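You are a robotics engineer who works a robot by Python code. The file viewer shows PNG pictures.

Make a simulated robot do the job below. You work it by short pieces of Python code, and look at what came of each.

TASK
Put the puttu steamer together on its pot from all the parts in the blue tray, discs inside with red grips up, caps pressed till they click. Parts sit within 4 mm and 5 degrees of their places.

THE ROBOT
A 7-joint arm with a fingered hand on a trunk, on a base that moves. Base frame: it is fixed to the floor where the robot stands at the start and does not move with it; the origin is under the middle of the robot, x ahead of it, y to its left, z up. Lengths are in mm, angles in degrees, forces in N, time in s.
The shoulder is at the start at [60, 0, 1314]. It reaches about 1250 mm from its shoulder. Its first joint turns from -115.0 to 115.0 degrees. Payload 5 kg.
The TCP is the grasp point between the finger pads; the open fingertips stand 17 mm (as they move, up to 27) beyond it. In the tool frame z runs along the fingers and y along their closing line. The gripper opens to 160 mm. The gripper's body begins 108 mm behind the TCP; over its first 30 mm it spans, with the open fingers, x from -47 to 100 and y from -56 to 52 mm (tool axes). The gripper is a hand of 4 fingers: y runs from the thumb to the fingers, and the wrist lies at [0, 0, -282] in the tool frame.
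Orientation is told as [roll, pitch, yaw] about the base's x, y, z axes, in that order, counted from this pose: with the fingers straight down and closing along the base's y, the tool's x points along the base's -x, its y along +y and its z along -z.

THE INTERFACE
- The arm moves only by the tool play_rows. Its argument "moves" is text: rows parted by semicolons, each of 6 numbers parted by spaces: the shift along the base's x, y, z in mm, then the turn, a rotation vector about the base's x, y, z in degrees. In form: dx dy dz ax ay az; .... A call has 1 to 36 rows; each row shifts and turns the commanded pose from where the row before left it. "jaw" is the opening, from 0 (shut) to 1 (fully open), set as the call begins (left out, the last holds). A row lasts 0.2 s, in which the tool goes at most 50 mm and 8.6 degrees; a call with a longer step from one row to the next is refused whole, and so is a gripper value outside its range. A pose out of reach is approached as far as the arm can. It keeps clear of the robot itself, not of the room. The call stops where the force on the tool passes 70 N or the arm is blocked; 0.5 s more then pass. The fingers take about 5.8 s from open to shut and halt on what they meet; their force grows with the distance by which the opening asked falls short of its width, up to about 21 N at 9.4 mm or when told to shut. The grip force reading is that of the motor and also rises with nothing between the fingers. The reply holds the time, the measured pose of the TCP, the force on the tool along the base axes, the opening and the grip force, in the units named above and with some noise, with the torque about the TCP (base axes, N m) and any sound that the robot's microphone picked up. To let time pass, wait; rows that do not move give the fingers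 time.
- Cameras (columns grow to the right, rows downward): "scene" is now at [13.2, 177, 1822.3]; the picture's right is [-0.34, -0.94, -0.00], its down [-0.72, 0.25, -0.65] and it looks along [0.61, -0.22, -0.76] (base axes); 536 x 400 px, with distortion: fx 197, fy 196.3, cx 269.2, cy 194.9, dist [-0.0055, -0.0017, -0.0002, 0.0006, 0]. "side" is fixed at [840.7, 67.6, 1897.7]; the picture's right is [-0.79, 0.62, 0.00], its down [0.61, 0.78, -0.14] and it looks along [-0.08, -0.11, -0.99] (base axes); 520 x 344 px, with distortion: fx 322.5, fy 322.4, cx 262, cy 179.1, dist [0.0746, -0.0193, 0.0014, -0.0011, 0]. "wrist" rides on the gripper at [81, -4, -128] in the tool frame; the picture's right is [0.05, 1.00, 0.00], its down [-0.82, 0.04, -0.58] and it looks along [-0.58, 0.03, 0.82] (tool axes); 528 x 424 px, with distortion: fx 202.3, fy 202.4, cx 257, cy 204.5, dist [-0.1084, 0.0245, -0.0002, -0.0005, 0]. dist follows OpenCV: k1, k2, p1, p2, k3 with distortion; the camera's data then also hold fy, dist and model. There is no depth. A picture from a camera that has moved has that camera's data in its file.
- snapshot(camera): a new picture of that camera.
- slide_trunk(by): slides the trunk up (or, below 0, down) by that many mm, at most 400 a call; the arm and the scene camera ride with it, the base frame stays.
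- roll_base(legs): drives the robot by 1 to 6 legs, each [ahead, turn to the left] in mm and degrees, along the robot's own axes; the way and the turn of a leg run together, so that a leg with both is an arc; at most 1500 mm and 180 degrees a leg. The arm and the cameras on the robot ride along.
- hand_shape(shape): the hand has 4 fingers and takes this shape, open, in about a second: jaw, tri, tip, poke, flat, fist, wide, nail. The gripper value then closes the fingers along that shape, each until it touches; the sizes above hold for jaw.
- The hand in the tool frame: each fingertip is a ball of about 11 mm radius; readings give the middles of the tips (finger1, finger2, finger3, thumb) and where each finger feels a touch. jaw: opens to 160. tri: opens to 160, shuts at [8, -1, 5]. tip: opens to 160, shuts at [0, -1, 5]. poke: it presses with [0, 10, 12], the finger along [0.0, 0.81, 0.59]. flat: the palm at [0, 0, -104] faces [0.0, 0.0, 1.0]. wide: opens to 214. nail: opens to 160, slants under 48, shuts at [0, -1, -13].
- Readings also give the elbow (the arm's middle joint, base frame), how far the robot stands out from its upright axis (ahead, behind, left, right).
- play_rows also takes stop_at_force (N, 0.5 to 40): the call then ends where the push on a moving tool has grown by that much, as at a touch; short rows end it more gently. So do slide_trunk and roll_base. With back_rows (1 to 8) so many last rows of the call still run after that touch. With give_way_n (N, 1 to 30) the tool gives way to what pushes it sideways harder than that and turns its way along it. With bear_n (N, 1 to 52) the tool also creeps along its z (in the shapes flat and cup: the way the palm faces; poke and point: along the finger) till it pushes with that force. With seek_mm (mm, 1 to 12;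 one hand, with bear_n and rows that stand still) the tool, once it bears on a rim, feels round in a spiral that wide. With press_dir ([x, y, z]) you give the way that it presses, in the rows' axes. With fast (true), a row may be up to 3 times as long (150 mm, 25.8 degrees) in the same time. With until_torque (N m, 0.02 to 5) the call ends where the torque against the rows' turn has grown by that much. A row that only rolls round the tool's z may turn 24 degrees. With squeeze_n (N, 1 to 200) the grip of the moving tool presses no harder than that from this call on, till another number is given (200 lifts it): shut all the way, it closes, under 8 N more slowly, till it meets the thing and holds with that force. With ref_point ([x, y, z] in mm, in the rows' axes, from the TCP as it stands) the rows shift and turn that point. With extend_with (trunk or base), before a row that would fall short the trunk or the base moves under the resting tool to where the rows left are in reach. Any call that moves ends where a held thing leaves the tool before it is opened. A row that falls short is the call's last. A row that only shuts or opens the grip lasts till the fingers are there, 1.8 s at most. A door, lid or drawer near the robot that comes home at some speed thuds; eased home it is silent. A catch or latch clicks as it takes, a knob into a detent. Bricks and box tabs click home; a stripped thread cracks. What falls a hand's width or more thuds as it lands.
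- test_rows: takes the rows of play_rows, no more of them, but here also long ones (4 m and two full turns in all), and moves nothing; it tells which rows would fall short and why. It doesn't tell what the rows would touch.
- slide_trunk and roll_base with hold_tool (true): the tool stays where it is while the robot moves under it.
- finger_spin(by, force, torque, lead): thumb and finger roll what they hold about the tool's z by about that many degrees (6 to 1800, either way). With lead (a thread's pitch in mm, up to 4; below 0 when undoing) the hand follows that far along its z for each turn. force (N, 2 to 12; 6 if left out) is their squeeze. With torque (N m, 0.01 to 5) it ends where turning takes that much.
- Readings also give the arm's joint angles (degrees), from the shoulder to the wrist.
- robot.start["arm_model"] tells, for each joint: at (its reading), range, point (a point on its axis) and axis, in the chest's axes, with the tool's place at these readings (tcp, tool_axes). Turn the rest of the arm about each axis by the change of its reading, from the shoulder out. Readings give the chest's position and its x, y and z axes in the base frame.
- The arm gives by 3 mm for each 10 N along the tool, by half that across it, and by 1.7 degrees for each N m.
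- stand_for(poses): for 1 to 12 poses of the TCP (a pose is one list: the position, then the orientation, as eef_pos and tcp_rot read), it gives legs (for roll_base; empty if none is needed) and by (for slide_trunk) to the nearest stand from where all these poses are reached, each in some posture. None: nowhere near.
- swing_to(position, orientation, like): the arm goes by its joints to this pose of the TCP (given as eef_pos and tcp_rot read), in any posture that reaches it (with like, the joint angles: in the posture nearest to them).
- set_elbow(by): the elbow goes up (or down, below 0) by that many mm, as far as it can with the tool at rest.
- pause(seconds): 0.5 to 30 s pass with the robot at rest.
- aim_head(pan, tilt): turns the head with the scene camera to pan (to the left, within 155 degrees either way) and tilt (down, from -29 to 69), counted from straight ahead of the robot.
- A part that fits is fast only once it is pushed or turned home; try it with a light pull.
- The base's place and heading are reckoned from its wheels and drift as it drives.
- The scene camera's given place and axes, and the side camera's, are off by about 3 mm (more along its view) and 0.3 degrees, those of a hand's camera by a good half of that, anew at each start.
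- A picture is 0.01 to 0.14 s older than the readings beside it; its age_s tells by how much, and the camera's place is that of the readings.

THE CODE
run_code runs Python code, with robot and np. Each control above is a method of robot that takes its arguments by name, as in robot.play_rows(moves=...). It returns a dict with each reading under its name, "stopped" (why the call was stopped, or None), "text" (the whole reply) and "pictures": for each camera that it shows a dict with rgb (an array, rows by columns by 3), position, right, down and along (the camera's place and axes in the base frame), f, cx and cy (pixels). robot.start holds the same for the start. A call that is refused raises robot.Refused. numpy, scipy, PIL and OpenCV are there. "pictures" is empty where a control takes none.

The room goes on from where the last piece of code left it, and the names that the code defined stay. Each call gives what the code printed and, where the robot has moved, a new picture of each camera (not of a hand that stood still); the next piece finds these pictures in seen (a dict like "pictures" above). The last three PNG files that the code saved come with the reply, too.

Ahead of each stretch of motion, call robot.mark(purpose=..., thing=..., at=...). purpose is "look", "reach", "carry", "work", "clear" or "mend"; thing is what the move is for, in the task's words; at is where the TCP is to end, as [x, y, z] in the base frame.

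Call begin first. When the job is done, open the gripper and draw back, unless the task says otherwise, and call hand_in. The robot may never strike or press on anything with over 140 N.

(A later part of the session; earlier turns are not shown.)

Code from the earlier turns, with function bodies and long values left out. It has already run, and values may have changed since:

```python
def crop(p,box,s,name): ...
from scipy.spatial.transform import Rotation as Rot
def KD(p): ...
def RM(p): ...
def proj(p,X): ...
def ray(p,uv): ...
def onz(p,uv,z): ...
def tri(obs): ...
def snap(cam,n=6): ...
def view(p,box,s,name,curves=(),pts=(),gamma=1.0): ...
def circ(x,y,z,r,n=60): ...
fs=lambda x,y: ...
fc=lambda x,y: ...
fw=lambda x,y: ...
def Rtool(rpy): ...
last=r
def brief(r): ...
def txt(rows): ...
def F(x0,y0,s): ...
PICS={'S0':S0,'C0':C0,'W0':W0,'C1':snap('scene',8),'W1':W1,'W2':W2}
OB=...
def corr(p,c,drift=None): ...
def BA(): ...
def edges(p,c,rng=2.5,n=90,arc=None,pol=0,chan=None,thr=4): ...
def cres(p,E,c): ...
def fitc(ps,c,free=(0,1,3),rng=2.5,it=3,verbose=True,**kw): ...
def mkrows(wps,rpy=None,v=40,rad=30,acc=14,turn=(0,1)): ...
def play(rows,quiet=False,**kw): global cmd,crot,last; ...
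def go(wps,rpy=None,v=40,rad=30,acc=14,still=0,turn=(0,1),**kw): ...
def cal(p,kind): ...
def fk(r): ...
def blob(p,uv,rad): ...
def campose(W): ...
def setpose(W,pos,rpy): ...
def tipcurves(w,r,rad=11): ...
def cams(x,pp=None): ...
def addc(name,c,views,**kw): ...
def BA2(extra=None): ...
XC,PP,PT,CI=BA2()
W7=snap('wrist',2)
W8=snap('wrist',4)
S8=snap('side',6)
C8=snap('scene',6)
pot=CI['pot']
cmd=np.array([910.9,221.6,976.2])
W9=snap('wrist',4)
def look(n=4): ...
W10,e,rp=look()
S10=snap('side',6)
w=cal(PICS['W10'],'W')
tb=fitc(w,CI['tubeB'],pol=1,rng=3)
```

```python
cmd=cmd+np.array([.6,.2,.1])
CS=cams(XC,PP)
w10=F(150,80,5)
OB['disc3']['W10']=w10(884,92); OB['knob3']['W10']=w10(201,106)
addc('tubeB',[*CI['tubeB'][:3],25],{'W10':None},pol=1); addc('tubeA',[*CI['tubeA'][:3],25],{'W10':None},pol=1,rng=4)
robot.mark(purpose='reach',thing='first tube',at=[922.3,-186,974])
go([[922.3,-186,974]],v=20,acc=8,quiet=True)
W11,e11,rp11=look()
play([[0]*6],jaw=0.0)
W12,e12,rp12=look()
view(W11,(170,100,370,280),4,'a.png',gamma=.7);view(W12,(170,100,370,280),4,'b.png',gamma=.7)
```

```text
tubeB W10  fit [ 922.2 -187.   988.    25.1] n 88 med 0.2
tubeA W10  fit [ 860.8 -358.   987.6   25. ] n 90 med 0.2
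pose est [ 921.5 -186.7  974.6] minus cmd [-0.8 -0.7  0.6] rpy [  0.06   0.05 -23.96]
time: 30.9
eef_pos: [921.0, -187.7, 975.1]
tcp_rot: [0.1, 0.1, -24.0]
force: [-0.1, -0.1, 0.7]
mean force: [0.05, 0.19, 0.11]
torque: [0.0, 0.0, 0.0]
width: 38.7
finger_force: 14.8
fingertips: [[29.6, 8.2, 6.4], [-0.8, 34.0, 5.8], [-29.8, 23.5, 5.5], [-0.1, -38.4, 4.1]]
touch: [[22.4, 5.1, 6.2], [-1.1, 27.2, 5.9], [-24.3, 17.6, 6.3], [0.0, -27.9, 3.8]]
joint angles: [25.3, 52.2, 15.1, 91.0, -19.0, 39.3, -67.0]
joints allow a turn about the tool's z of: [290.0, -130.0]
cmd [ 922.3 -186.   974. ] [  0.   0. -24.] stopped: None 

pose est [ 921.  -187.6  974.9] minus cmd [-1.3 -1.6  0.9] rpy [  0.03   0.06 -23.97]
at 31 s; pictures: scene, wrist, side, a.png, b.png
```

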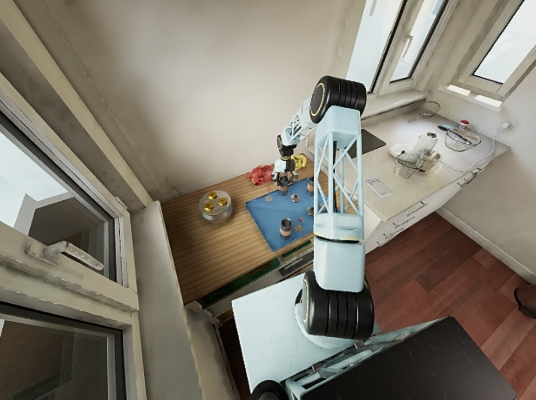

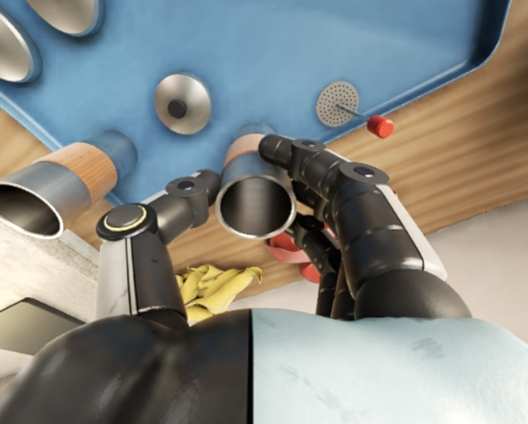

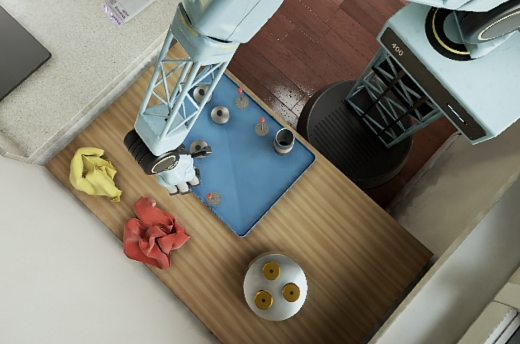

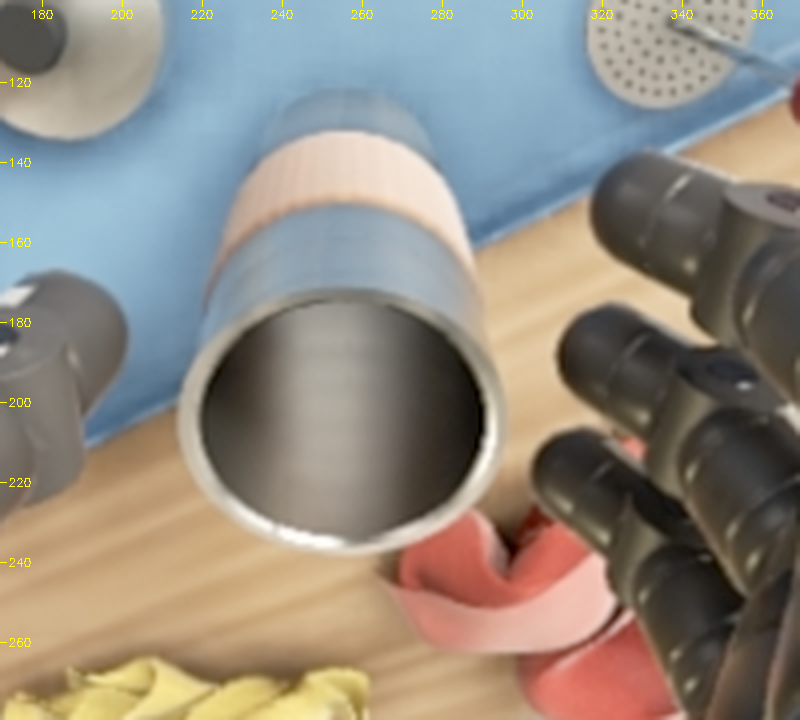

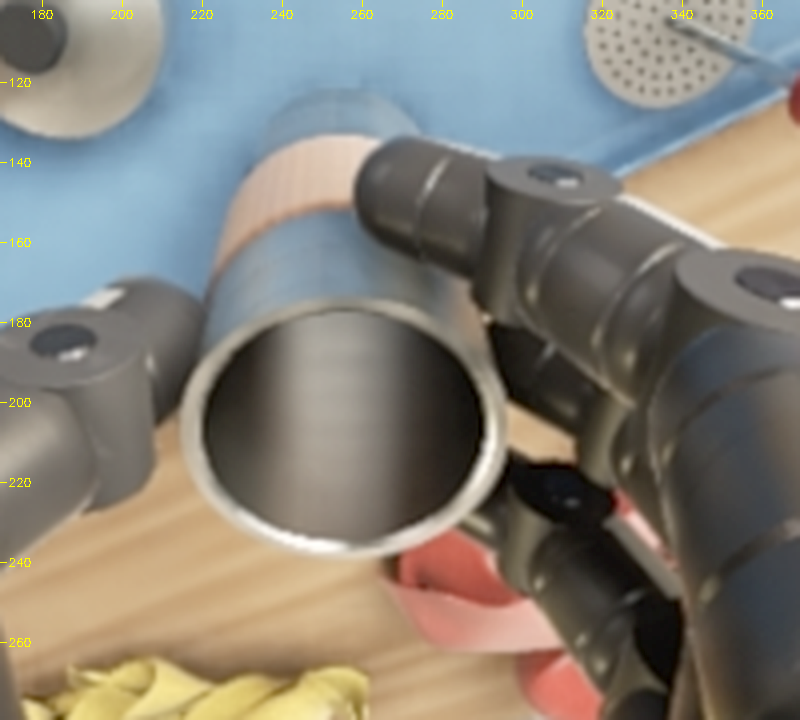

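```python
cmd=np.array([921.5,-186.9,974.5])
PICS['W11']=setpose(W11,[921.4,-187,974.7],[0.04,0.05,-23.97]); CS=cams(XC,PP)
addc('tubeB',[*CI['tubeB'][:3],25],{'W11':None},pol=1,rng=4)
w11=F(170,100,4); OB['disc3']['W11']=w11(673,24)
XC,PP,PT,CI=BA2(); CS=cams(XC,PP)
w=CS['W11']; tb=CI['tubeB']
def toolcam(W): return cal(setpose(W,[0,0,0],[0,0,0]),'W')   # frame: X=-tool x, Y=tool y, Z=-tool z
t11=toolcam(W11); zt=tb[2]-974.7
top=fitc(t11,[0,0,zt,25],pol=1,rng=4); fitc(t11,[*top[:3],28],rng=2,pol=-1)
RB=[1,0,-1]
b1=fitc(t11,[top[0],top[1],zt-42,28],free=(2,),arc=[(130,230)],chan=RB,pol=1,rng=4)
b2=fitc(t11,[top[0],top[1],zt-88,28.6],free=(2,3),arc=[(115,245)],chan=RB,pol=-1,rng=4)
b3=fitc(t11,[top[0],top[1],zt-130,28],free=(2,),arc=[(130,230)],pol=1,rng=3,thr=1)
t12=toolcam(W12)
fitc(t12,top,free=(0,1),pol=1,rng=4);fitc(t12,top,free=(0,1,2),pol=1,rng=4)
fitc(t12,b1,free=(0,1),arc=[(185,245)],chan=RB,pol=1,rng=4)
fitc(t12,b2,free=(0,1),arc=[(170,245)],chan=RB,pol=-1,rng=4)
fitc(t12,b3,free=(0,1),arc=[(130,230)],pol=1,rng=3,thr=1);
```

```text
tubeB W11  fit [ 922.7 -187.8  988.    25.2] n 84 med 0.2
[ 0.21  0.11 -4.1  -0.04 -0.35  0.    1.34  0.06 -2.77  0.25 -0.16 -0.37
 -0.02  0.04  0.92 -0.34 -0.28 -0.21  0.84 -0.51  0.1  -0.24] 
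 [2.36 2.25 2.55 0.13 0.15 0.14 2.88 2.77 4.08 0.17 0.17 0.25 1.31 1.44
 2.02 0.11 0.11 0.11 1.08 1.4  0.1  0.26] 0.5752292016299411
C0 [-0.03  0.03 -0.    0.01  0.01  0.  ]
W0 [ 0.03  0.03 -0.26  0.04 -0.03  0.  ]
C1 [ 0.04 -0.02 -0.02 -0.01 -0.01 -0.01]
W1 [ 0.28  0.    0.42  0.02 -0.01  0.02]
W2 [ 0.22 -0.06 -0.19  0.01 -0.03 -0.01]
W3 [-0.04  0.19 -0.32  0.02  0.01 -0.04]
W4 [ 0.28 -0.81 -0.36  0.02 -0.01  0.01]
W6 [-0.13 -0.13 -0.   -0.01  0.01  0.01]
W10 [-0.84  0.01  1.11  0.    0.04  0.03]
W11 [-0.44 -0.24  1.02 -0.05  0.02  0.04]
disc1 [ 640.2 -286.   861.7]
disc2 [ 644.8 -171.6  862.6]
disc3 [909.3 -85.5 863. ]
knob1 [ 727.8 -385.4  891.1]
knob2 [ 724.4 -293.5  891. ]
knob3 [ 848.9 -243.4  890.2]
noz1 [ 749.8 -122.6  891.3]
noz2 [741.8 -43.1 891.8]
noz3 [814.3 -75.8 891.6]
lid [768.8 -80.3 872.5  89.4]
pot [915.7 233.1 954.   82.9]
tubeA [ 861.1 -357.9  987.8   24.6]
tubeB [ 921.7 -188.   988.5   24.7]
tubeC [631.5 -81.3 989.9  24.6]
  fit [ 1.2 -0.2 13.8 25. ] n 84 med 0.22
  fit [ 2.1 -1.2 13.8 27.7] n 51 med 0.12
  fit [  1.2  -0.2 -21.   28. ] n 25 med 0.01
  fit [  1.2  -0.2 -62.6  30.5] n 33 med 0.11
  fit [   1.2   -0.2 -119.7   28. ] n 16 med 0.2
  fit [ 2.7 -0.1 13.8 25. ] n 87 med 0.2
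  fit [ 3.1 -0.1 13.  25. ] n 87 med 0.11
  fit [  2.3  -0.2 -21.   28. ] n 15 med 0.01
  fit [  2.   -0.4 -62.6  30.5] n 19 med 0.1
  fit [   1.2   -1.3 -119.7   28. ] n 16 med 0.19
at 31 s; pictures: none, as the robot has not moved
```

```python
w=cal(setpose(W9,[911.05,221.8,976.4],[0.95,0.05,-24.1]),'W')
ZN=972.8
NZ=np.array([onz(w,blob(w,u,11),ZN) for u in [(212,191),(312,143),(294,232)]]); print(NZ.round(1),NZ.mean(0).round(1))
s=cal(S10,'S'); print(np.array([onz(s,blob(s,u,4),ZN) for u in proj(s,NZ)]).round(1))
def tcp_for(target,local,rpy):
    return np.array(target,float)-Rot.from_euler('xyz',rpy,degrees=True).apply(local)
rpy=[0,-0.66,-24]; loc=np.array([1.2,-0.4,-116.5])
T=tcp_for(NZ[0]+[0,0,14],loc,rpy); print(T)
robot.mark(purpose='carry',thing='first tube',at=list(T-[0,0,31]))
go([[cmd[0],cmd[1],1115],[T[0],T[1],1120],T],rpy=rpy,v=40,acc=10,rad=40,turn=(.15,.8))
W13,e13,rp13=look(6)
def nozcheck(W,e,rp,idx,name='a.png',box=(180,40,380,240)):
    w=cal(setpose(W,e,rp),'W'); out=[]
    for i in idx:
        u=blob(w,proj(w,NZ[i])[0],7); d=onz(w,u,ZN)-NZ[i]; out.append(d); print('nozzle',i,'seen off by',d.round(2))
    view(w,box,6,name,curves=[circ(*n,22) for n in NZ],gamma=.8)
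    return w,np.mean(out,0)
w,d=nozcheck(W13,e13,rp13,[1])
t=toolcam(W13)
fitc(t,top,free=(0,1),pol=1,rng=4)
fitc(t,b1,free=(0,1),arc=[(185,245)],chan=RB,pol=1,rng=4);
```

```text
[[897.3 191.8 972.8]
 [889.6 271.4 972.8]
 [961.9 238.4 972.8]] [916.3 233.9 972.8]
[[897.4 190.3 972.8]
 [889.4 269.7 972.8]
 [961.9 237.1 972.8]]
[ 895.11819626  193.23178178 1103.27844811]
time: 34.7
eef_pos: [894.5, 193.4, 1102.7]
tcp_rot: [0.2, -0.6, -24.2]
force: [-0.7, -0.3, -0.6]
torque: [0.01, -0.02, 0.01]
width: 37.5
finger_force: 20.7
fingertips: [[30.6, 4.4, 4.7], [-0.4, 36.0, 5.6], [-29.6, 25.2, 5.9], [-0.2, -36.1, 2.9]]
touch: [[21.9, 5.5, 3.7], [-2.2, 28.6, 5.9], [-23.8, 19.9, 5.4], [-1.4, -27.1, 3.6]]
joint angles: [-3.0, 40.1, 18.1, 95.7, -16.4, 46.2, -37.5]
joints allow a turn about the tool's z of: [270.0, -170.0]
cmd [ 895.1  193.2 1103.3] [  0.   -0.7 -24. ] stopped: None 

pose est [ 894.7  194.2 1102.6] minus cmd [-0.4  0.9 -0.7] rpy [  0.16  -0.62 -24.06]
nozzle 1 seen off by [-1.13 -0.26  0.  ]
  fit [-1.5 -1.  13.8 25. ] n 46 med 0.26
  fit [  0.7   0.6 -21.   28. ] n 14 med 0.09
at 35 s; pictures: scene, wrist, side, a.png
```

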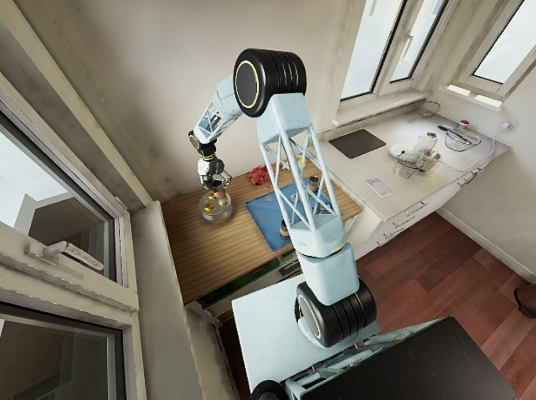

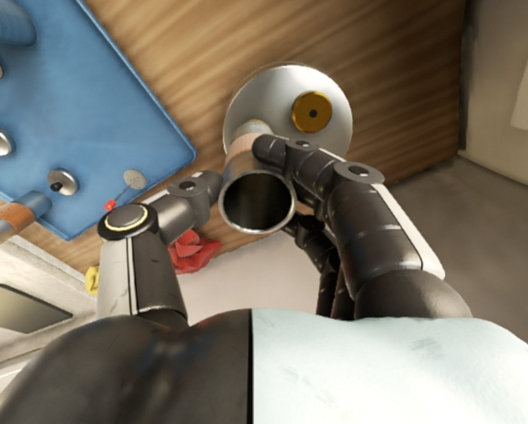

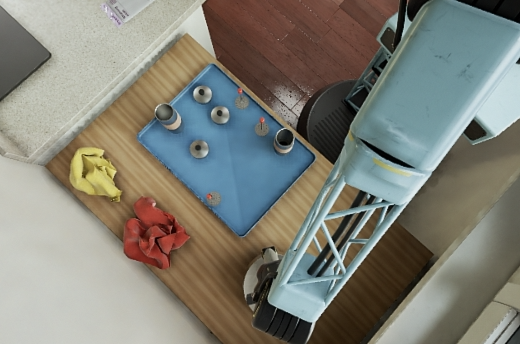

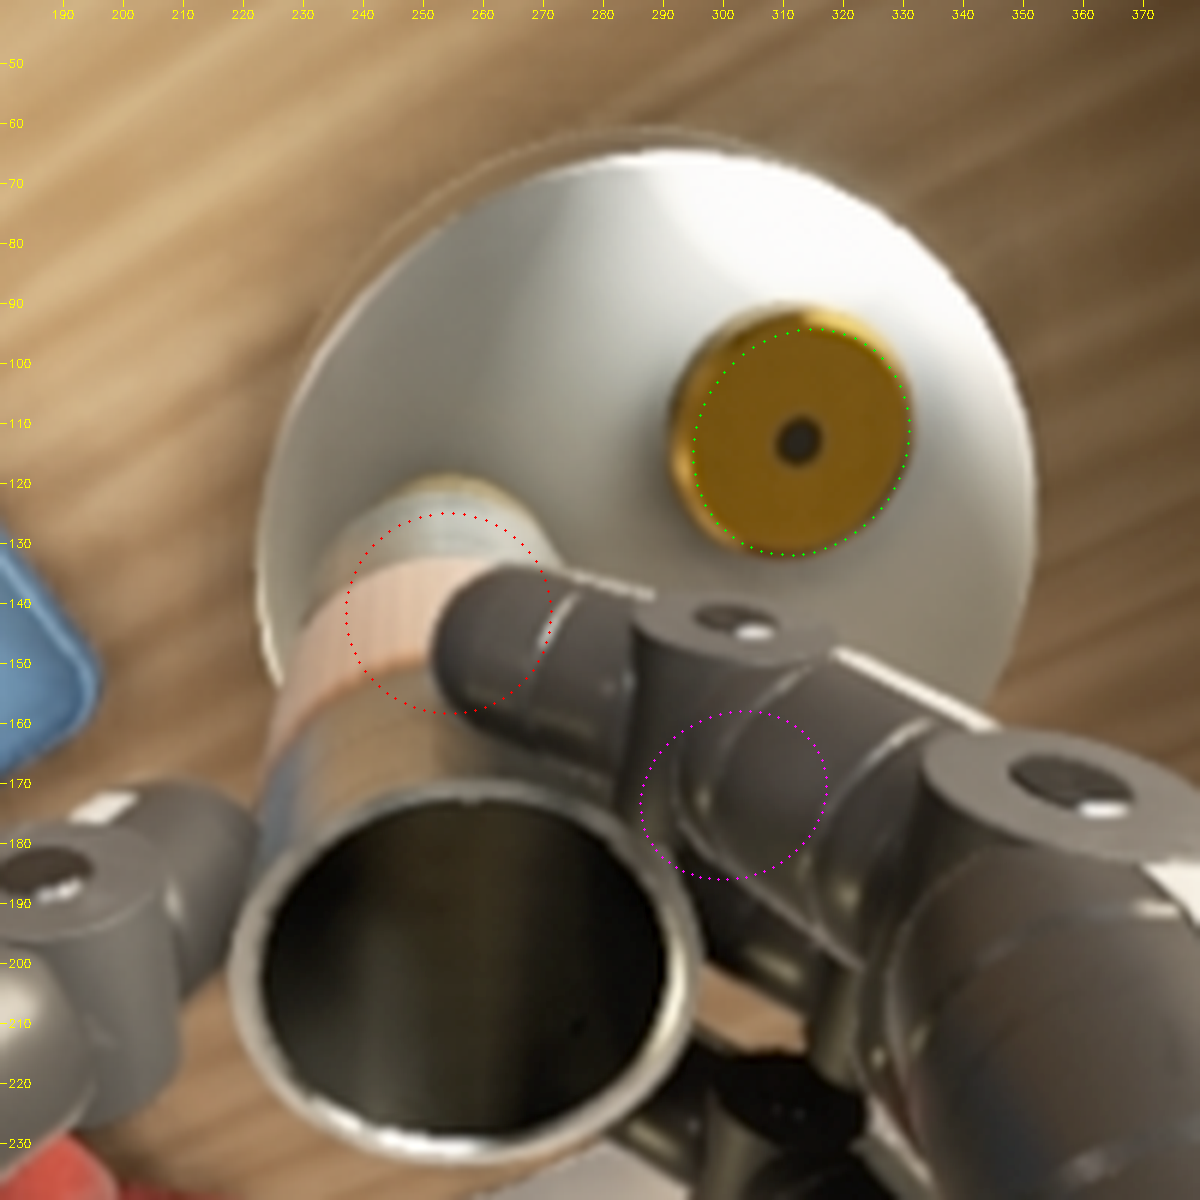

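```python
def tubepose(W,z0=10,arcs=((190,245),(180,245),(135,230)),name='a.png'):
    t=toolcam(W)
    best=None
    for z in (z0-5,z0,z0+5):
        c=fitc(t,[1,0,z,25],free=(0,1),pol=1,rng=3,verbose=False); c=fitc(t,c,free=(0,1,2),pol=1,rng=2,verbose=False)
        E=edges(t,c,1,pol=1); sc=(abs(cres(t,E,c))<.4).sum()
        if best is None or sc>best[0]: best=(sc,c)
    c=best[1]; print('top',best[0],c.round(1))
    c1=fitc(t,[c[0],c[1],c[2]-34.8,28],free=(0,1),arc=[arcs[0]],chan=RB,pol=1,rng=3,thr=1)
    c2=fitc(t,[c[0],c[1],c[2]-76.4,30.5],free=(0,1),arc=[arcs[1]],chan=RB,pol=-1,rng=3,thr=1)
    c3=fitc(t,[c2[0],c2[1],c[2]-132,28],free=(0,1),arc=[arcs[2]],pol=0,rng=2,thr=1)
    view(t,(200,100,320,250),8,name,curves=[circ(*q) for q in (c,c1,c2,c3)],gamma=.8)
    return c,c1,c2,c3
tubepose(W11,name='b.png'); tubepose(W12,name='b.png'); q=tubepose(W13)
c=cal(snap('scene',6),'C'); view(c,(190,160,245,230),14,'c.png')
```

```text
top 67 [ 1.1 -0.2 13.9 25. ]
  fit [  1.    0.  -20.9  28. ] n 14 med 0.05
  fit [  1.    0.4 -62.5  30.5] n 17 med 0.08
  fit [ 7.000e-01  1.000e-01 -1.181e+02  2.800e+01] n 24 med 0.19
top 81 [ 3.  -0.1 13.3 25. ]
  fit [  2.5  -0.2 -21.5  28. ] n 14 med 0.08
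  fit [  2.1  -0.4 -63.1  30.5] n 17 med 0.11
  fit [   1.    -1.3 -118.7   28. ] n 24 med 0.1
top 68 [ 3.5  1.1  6.4 25. ]
  fit [  3.6  -0.1 -28.4  28. ] n 14 med 0.1
  fit [  3.2  -0.4 -70.   30.5] n 17 med 0.11
  fit [   2.3   -2.4 -125.6   28. ] n 19 med 0.22
at 35 s; pictures: b.png, a.png, c.png
```

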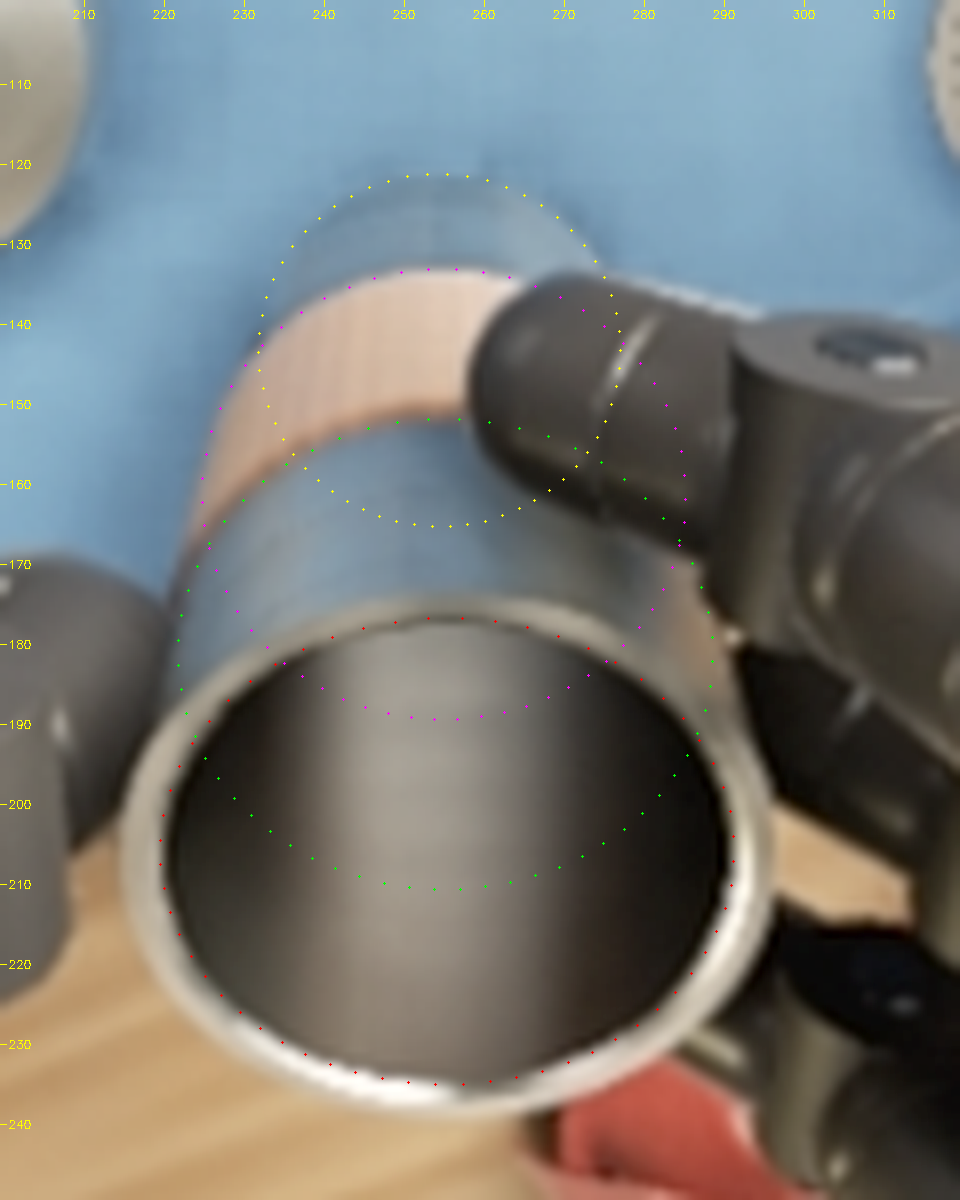

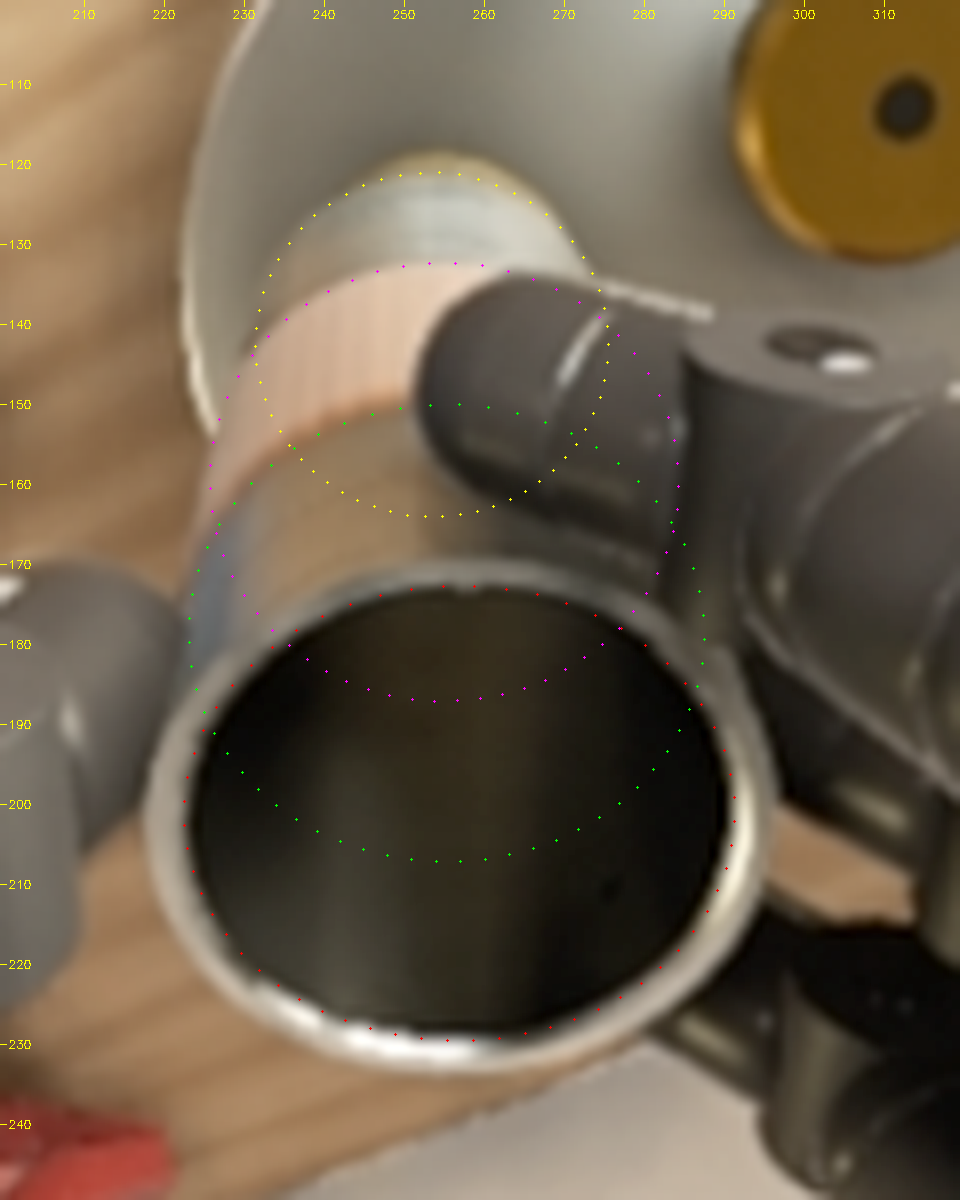

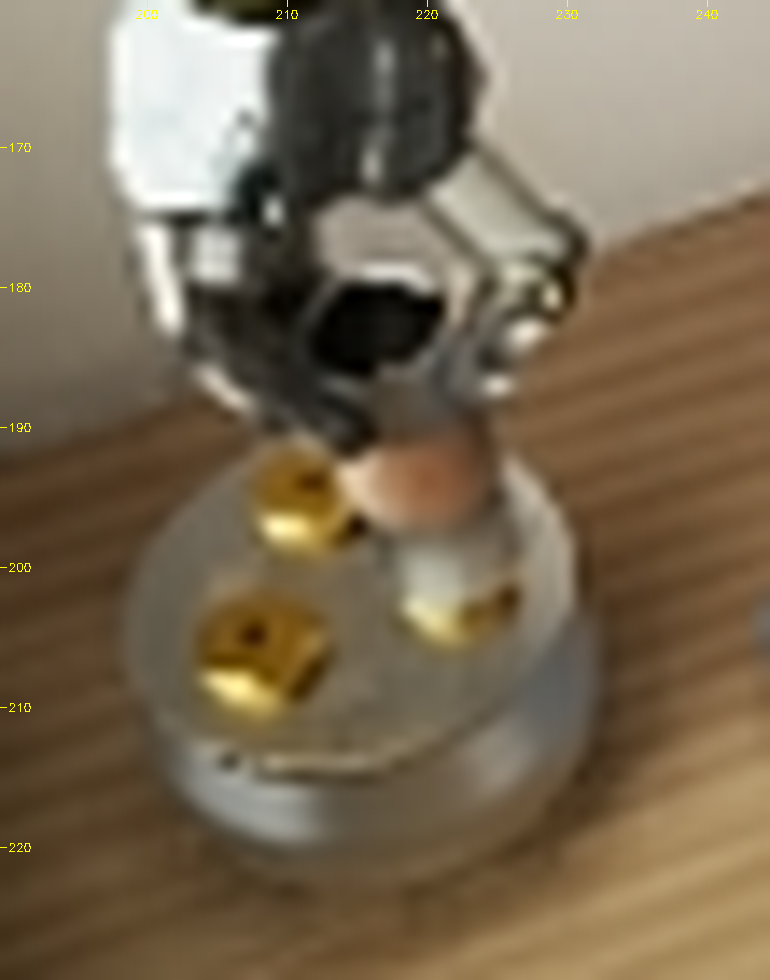

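```python
cmd=(e13+cmd)/2
rpy=[1.0,-0.4,-24]; loc=np.array([2.7,-1.9,-124.5])
tgt=NZ[0]+[-0.7,-0.6,0]
T=tcp_for(tgt+[0,0,3.5],loc,np.array(rpy)+[.12,0,0]); print(T)
robot.mark(purpose='carry',thing='first tube',at=list(T-[0,0,21]))
rows=np.r_[mkrows([T],rpy,v=2,acc=2),[[0,0,-1.5,0,0,0]]*16]
play(rows,stop_at_force=6)
W14,e14,rp14=look(6)
q=tubepose(W14,z0=7)
print('tube foot z',e14[2]+q[0][2]-131)
```

```text
[ 893.09984341  192.19647481 1100.79146882]
time: 39.0
eef_pos: [893.1, 191.3, 1076.9]
tcp_rot: [1.2, -0.5, -24.0]
force: [0.3, -0.1, 0.8]
torque: [0.1, -0.11, 0.03]
width: 37.5
finger_force: 21.0
fingertips: [[29.9, 6.4, 5.9], [-0.4, 36.0, 5.6], [-29.6, 25.2, 5.9], [-0.2, -36.1, 2.9]]
touch: [[22.1, 6.7, 4.7], [-2.3, 28.2, 6.1], [-23.5, 19.6, 6.0], [-0.9, -27.1, 3.7]]
joint angles: [-2.7, 41.6, 17.8, 96.9, -16.6, 42.9, -37.7]
joints allow a turn about the tool's z of: [270.0, -170.0]
cmd [ 893.1  192.2 1076.8] [  1.   -0.4 -24. ] stopped: None 

pose est [ 893.1  192.1 1076.9] minus cmd [-0.  -0.1  0.1] rpy [  1.2   -0.55 -23.96]
top 70 [ 3.3  1.   6.7 25. ]
  fit [  3.3   0.5 -28.1  28. ] n 14 med 0.16
  fit [  3.3  -0.  -69.7  30.5] n 17 med 0.13
  fit [   3.    -1.6 -125.3   28. ] n 24 med 0.01
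tube foot z 952.5967434741603
at 39 s; pictures: scene, wrist, side, a.png
```

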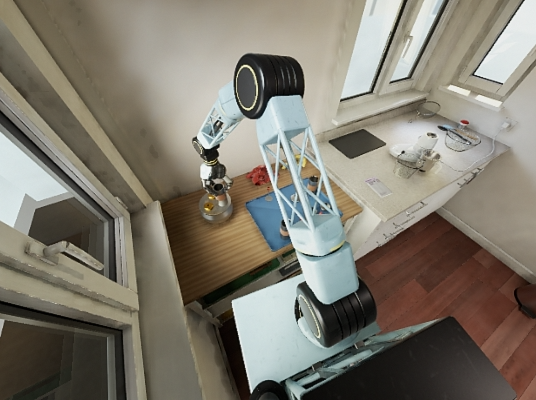

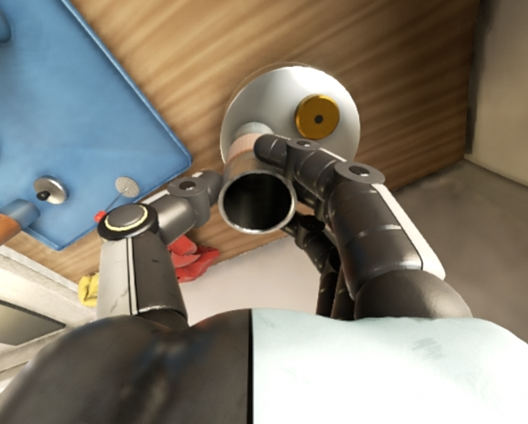

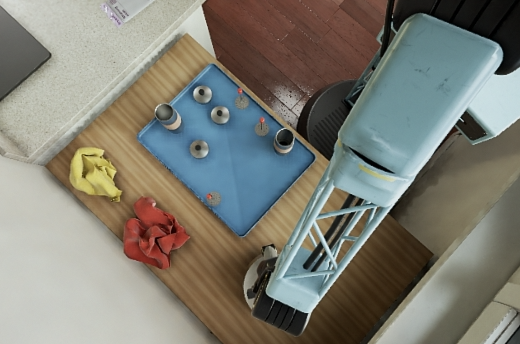

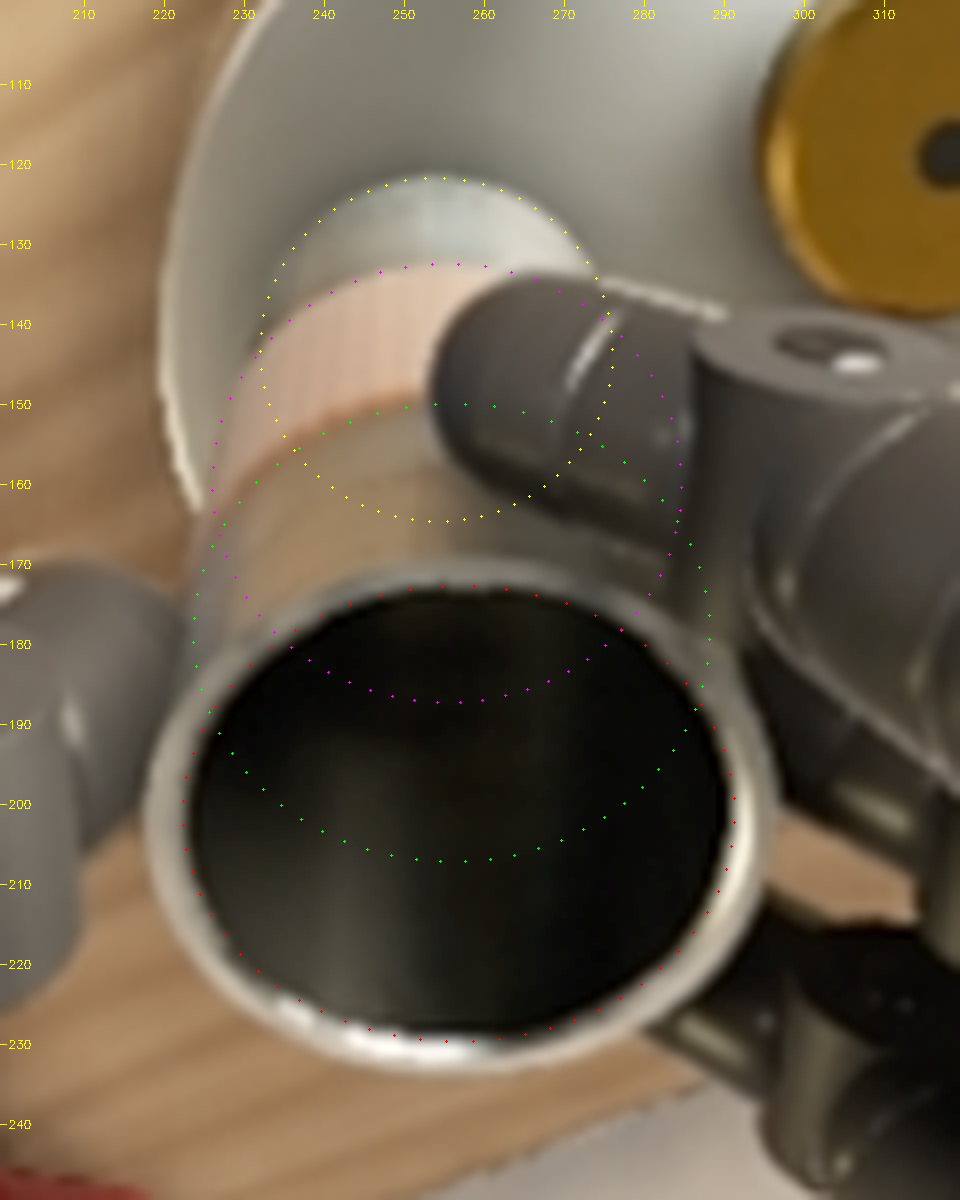

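```python
robot.mark(purpose='work',thing='first tube',at=list(cmd-[0,0,2]))
c0=cmd.copy()
play([[0,0,-1,0,0,0]]*7,stop_at_force=8)
W15,e15,rp15=look(4)
q=tubepose(W15,z0=7)
print('tube top z',e15[2]+q[0][2])
```

```text
time: 40.8
eef_pos: [894.0, 192.0, 1076.6]
tcp_rot: [1.1, -0.5, -24.0]
force: [-0.1, 0.2, 0.8]
torque: [0.08, -0.04, 0.03]
width: 37.3
finger_force: 21.1
fingertips: [[29.9, 7.3, 5.3], [-0.4, 36.0, 5.6], [-30.1, 24.2, 6.0], [-0.2, -36.1, 2.9]]
touch: [[22.3, 6.7, 5.8], [-1.9, 28.1, 5.5], [-23.8, 19.3, 5.7], [-0.9, -26.9, 4.3]]
joint angles: [-2.7, 41.7, 17.8, 96.7, -16.6, 43.0, -37.7]
joints allow a turn about the tool's z of: [270.0, -170.0]
stopped in row 6: the force on the tool changed by as much as was asked; the commanded pose now lies on the row's line, as far along as the tool got
cmd [ 894.   192.  1076.6] [  1.   -0.4 -24. ] stopped: stopped in row 6: the force on the tool changed by as much as was asked; the commanded pose now lies on the row's line, as far along as the tool got 

pose est [ 894.   192.2 1076.5] minus cmd [-0.   0.2 -0.1] rpy [  1.13  -0.5  -23.93]
top 74 [ 3.6  0.8  6.7 25. ]
  fit [  3.4   0.3 -28.1  28. ] n 14 med 0.11
  fit [  3.   -0.5 -69.7  30.5] n 17 med 0.19
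  fit [   1.7   -1.2 -125.3   28. ] n 24 med 0.09
tube top z 1083.1770693736894
at 41 s; pictures: scene, wrist, side, a.png
```

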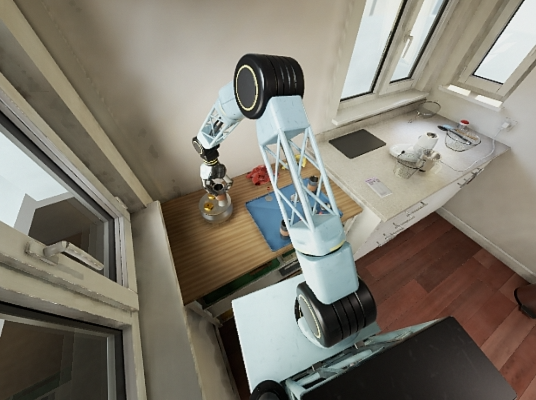

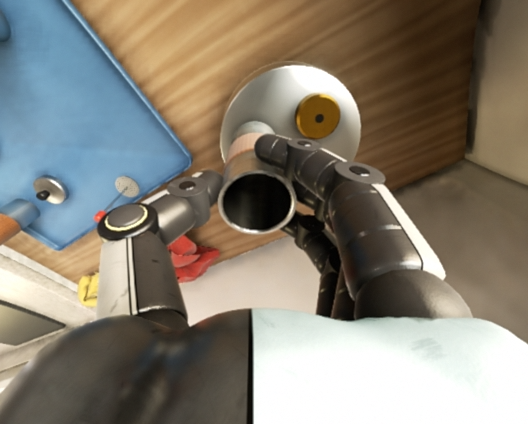

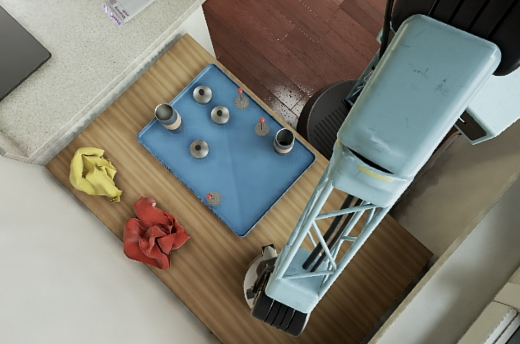

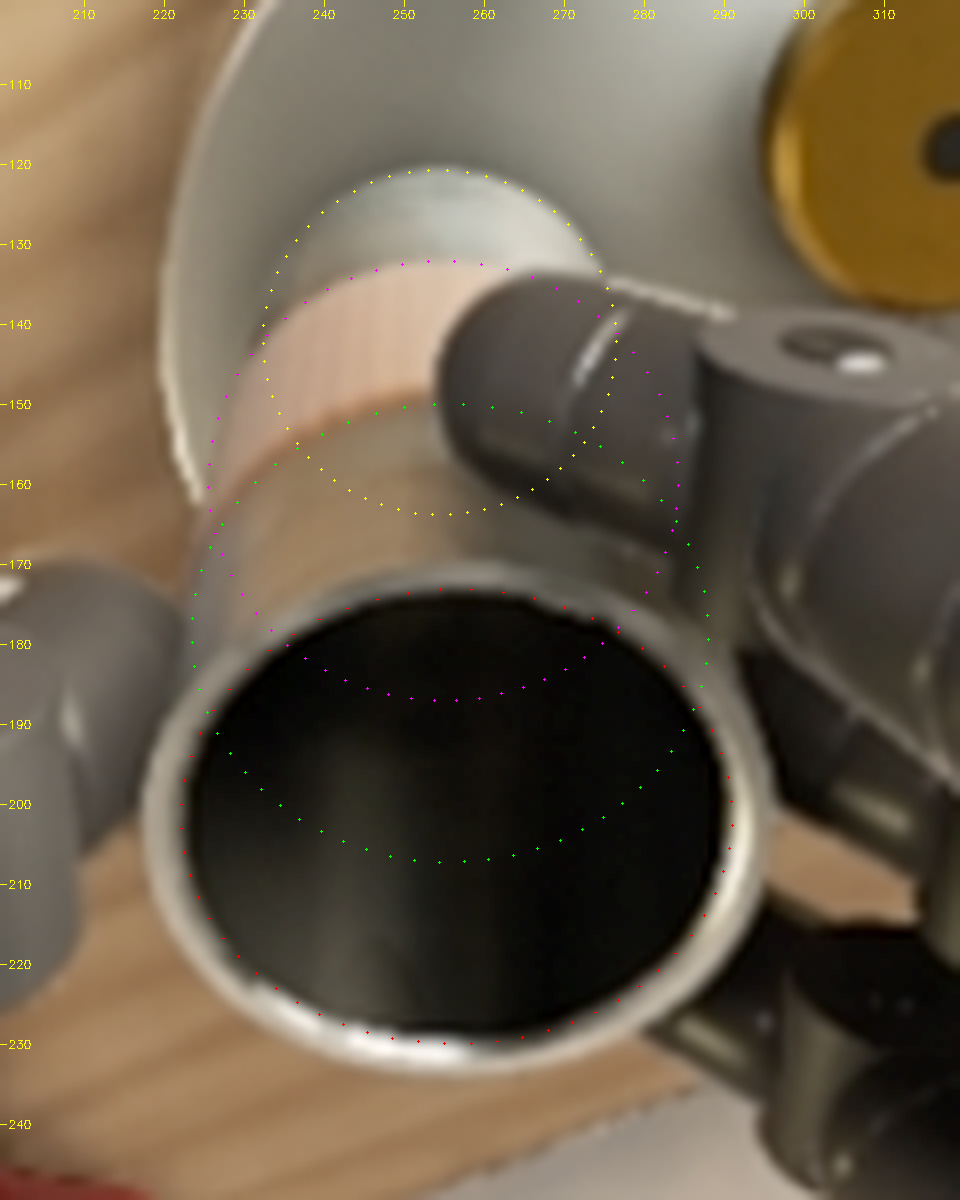

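```python
cmd=e15.copy()
robot.mark(purpose='clear',thing='first tube',at=[cmd[0],cmd[1],1125])
play([[0]*6],jaw=0.49)
W16,e16,rp16=look(4)
w=cal(setpose(W16,(e16+e15)/2,(rp16+rp15)/2),'W'); TT={}
TT[0]=fitc(w,[*NZ[0][:2],1083.2,25],free=(0,1,2),pol=1,rng=4)
print(last.get('touch'))
```

```text
time: 42.6
eef_pos: [893.1, 191.5, 1075.0]
tcp_rot: [1.0, -0.5, -24.1]
force: [0.0, -0.2, -0.8]
mean force: [0.5, -0.12, 1.16]
torque: [0.01, -0.02, -0.03]
width: 81.5
finger_force: 0.1
fingertips: [[29.9, 49.0, 5.9], [-0.2, 53.1, 6.1], [-30.1, 49.1, 6.5], [0.3, -55.3, 4.2]]
joint angles: [-2.8, 41.8, 17.8, 96.7, -16.6, 43.1, -37.6]
joints allow a turn about the tool's z of: [270.0, -170.0]
cmd [ 894.   192.2 1076.5] [  1.   -0.4 -24. ] stopped: None 

pose est [ 893.1  192.6 1075.3] minus cmd [-0.9  0.3 -1.2] rpy [  0.99  -0.49 -24.04]
  fit [ 897.6  191.  1083.4   25. ] n 86 med 0.11
None
at 43 s; pictures: scene, wrist, side
```

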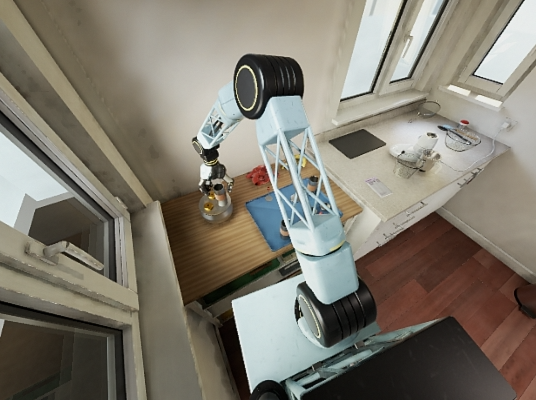

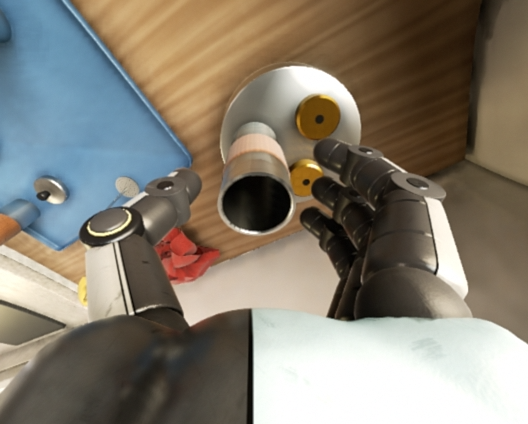

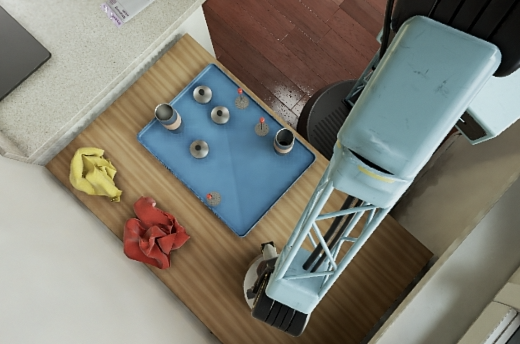

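```python
cmd=np.array([893.1,192.3,1075.3])
A=CI['tubeA']; T=np.array([A[0]+1.0,A[1]+0.3,972])
robot.mark(purpose='reach',thing='second tube',at=list(T))
go([[cmd[0],cmd[1],1128],[890,100,1128],[T[0],T[1],1060],[T[0],T[1],1015]],rpy=[0,0,-24],v=45,acc=12,rad=22,turn=(.2,.8))
W17,e,rp=look()
w=cal(setpose(W17,(e+cmd)/2,(rp+[0,0,-24])/2),'W'); cmd=(e+cmd)/2
A=fitc(w,[A[0],A[1],988.6,25],free=(0,1),pol=1,rng=4)
PICS['W17']=setpose(W17,cmd,(rp+[0,0,-24])/2)
view(w,(110,0,400,220),4,'a.png',curves=[circ(*A)],gamma=.8)
```

```text
time: 46.8
eef_pos: [860.5, -357.8, 1014.3]
tcp_rot: [-0.1, 0.1, -24.0]
force: [0.1, 0.4, -0.1]
torque: [0.03, -0.01, 0.0]
width: 78.6
finger_force: 0.1
fingertips: [[29.9, 49.0, 5.9], [-0.6, 50.2, 5.9], [-30.0, 50.0, 6.9], [0.6, -53.0, 4.0]]
joint angles: [39.3, 49.7, 15.3, 89.8, -17.3, 43.0, -82.3]
joints allow a turn about the tool's z of: [310.0, -120.0]
cmd [ 862.1 -357.6 1015. ] [  0.   0. -24.] stopped: None 

pose est [ 860.8 -357.5 1014.1] minus cmd [-1.3  0.1 -0.9] rpy [ -0.12   0.15 -23.91]
  fit [ 861.7 -356.9  988.6   25. ] n 90 med 0.21
at 47 s; pictures: scene, wrist, side, a.png
```

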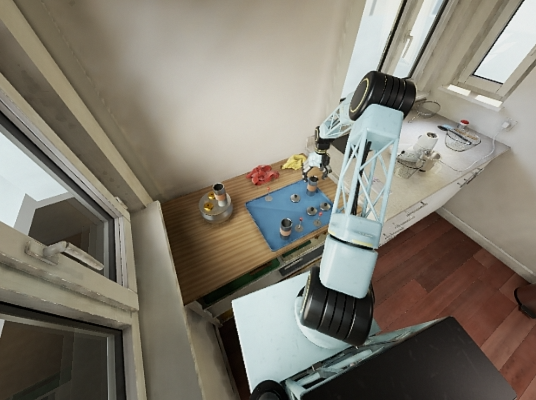

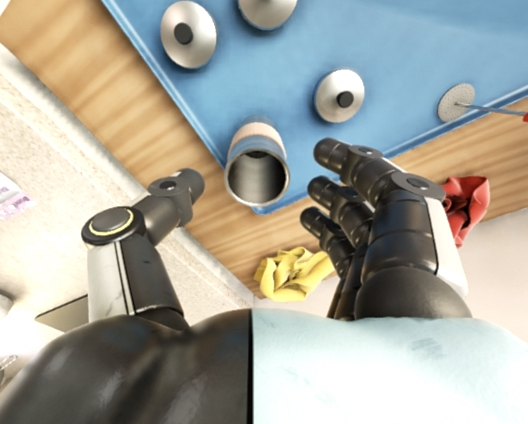

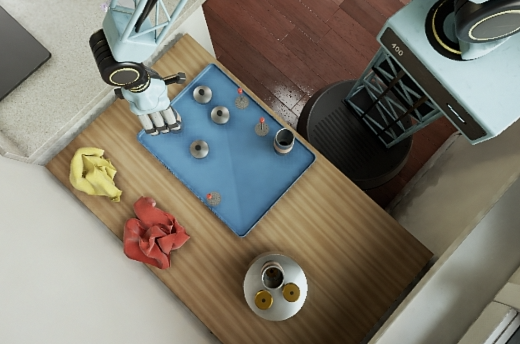

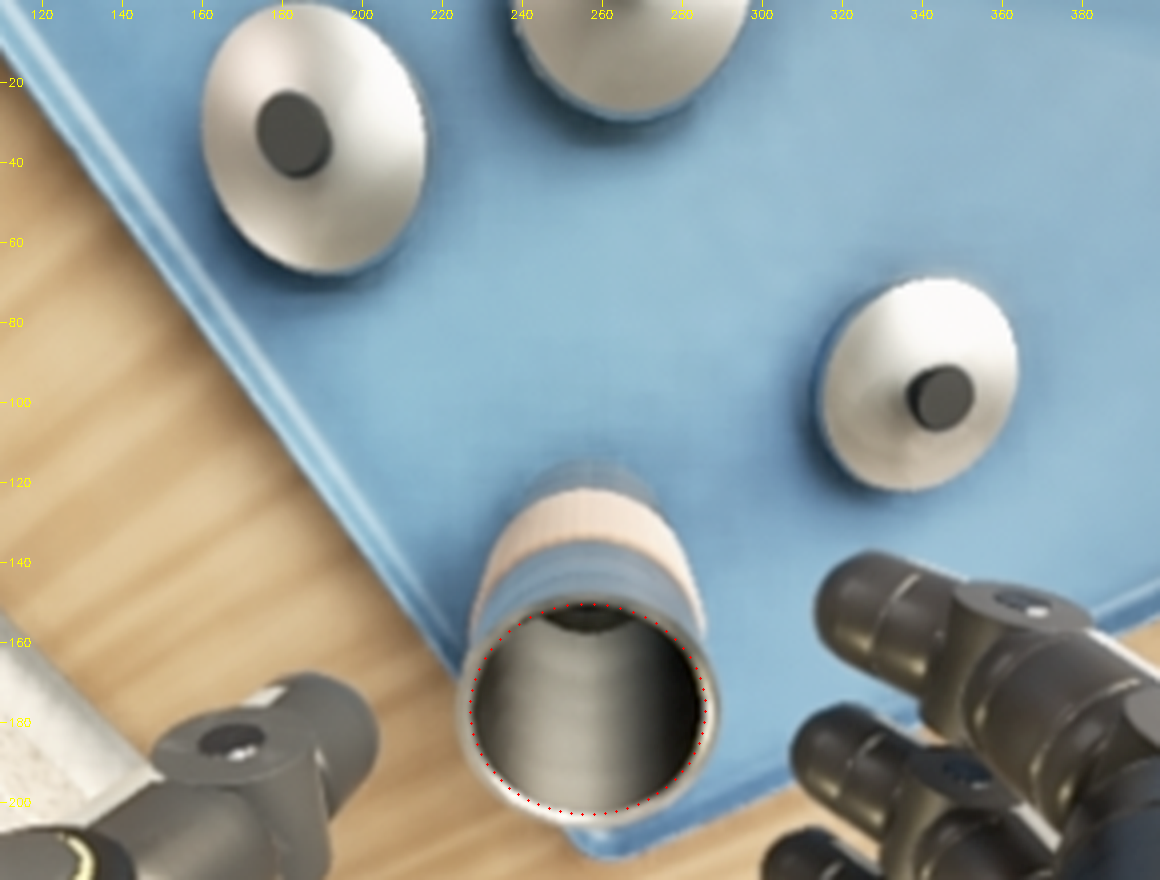

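```python
T=tcp_for([A[0],A[1],988.6],[-1.3,-0.4,14.6],[0,0,-24])
robot.mark(purpose='reach',thing='second tube',at=list(T))
go([T],v=20,acc=8,quiet=True,jaw=0.44)
play([[0]*6]*2,jaw=0.10)
W18,e18,rp18=look()
q=tubepose(W18,z0=13,arcs=((150,245),(140,245),(135,230)))
```

```text
time: 49.6
eef_pos: [862.1, -357.3, 974.0]
tcp_rot: [-0.1, 0.1, -24.0]
force: [-0.3, -0.4, 0.3]
mean force: [-0.03, -0.37, 0.59]
torque: [0.02, -0.01, -0.01]
width: 41.2
finger_force: 21.6
fingertips: [[29.7, 23.7, 5.3], [0.0, 40.1, 7.0], [-30.5, 24.3, 4.9], [0.0, -32.7, 4.1]]
touch: [[23.4, 17.4, 5.1], [-0.9, 31.0, 7.0], [-23.7, 19.7, 4.6], [0.9, -24.3, 4.9]]
joint angles: [38.5, 53.0, 14.5, 89.0, -18.1, 40.4, -81.7]
joints allow a turn about the tool's z of: [310.0, -120.0]
cmd [ 863.1 -357.   974. ] [  0.   0. -24.] stopped: None 

pose est [ 863.6 -356.8  974.1] minus cmd [0.5 0.2 0.1] rpy [ -0.1    0.13 -23.93]
top 65 [-3.   4.4 16.2 25. ]
  fit [ -2.2   4.  -18.6  28. ] n 22 med 0.05
  fit [ -2.    2.9 -60.2  30.5] n 27 med 0.1
  fit [  -2.2    0.7 -115.8   28. ] n 24 med 0.08
at 50 s; pictures: scene, wrist, side, a.png
```

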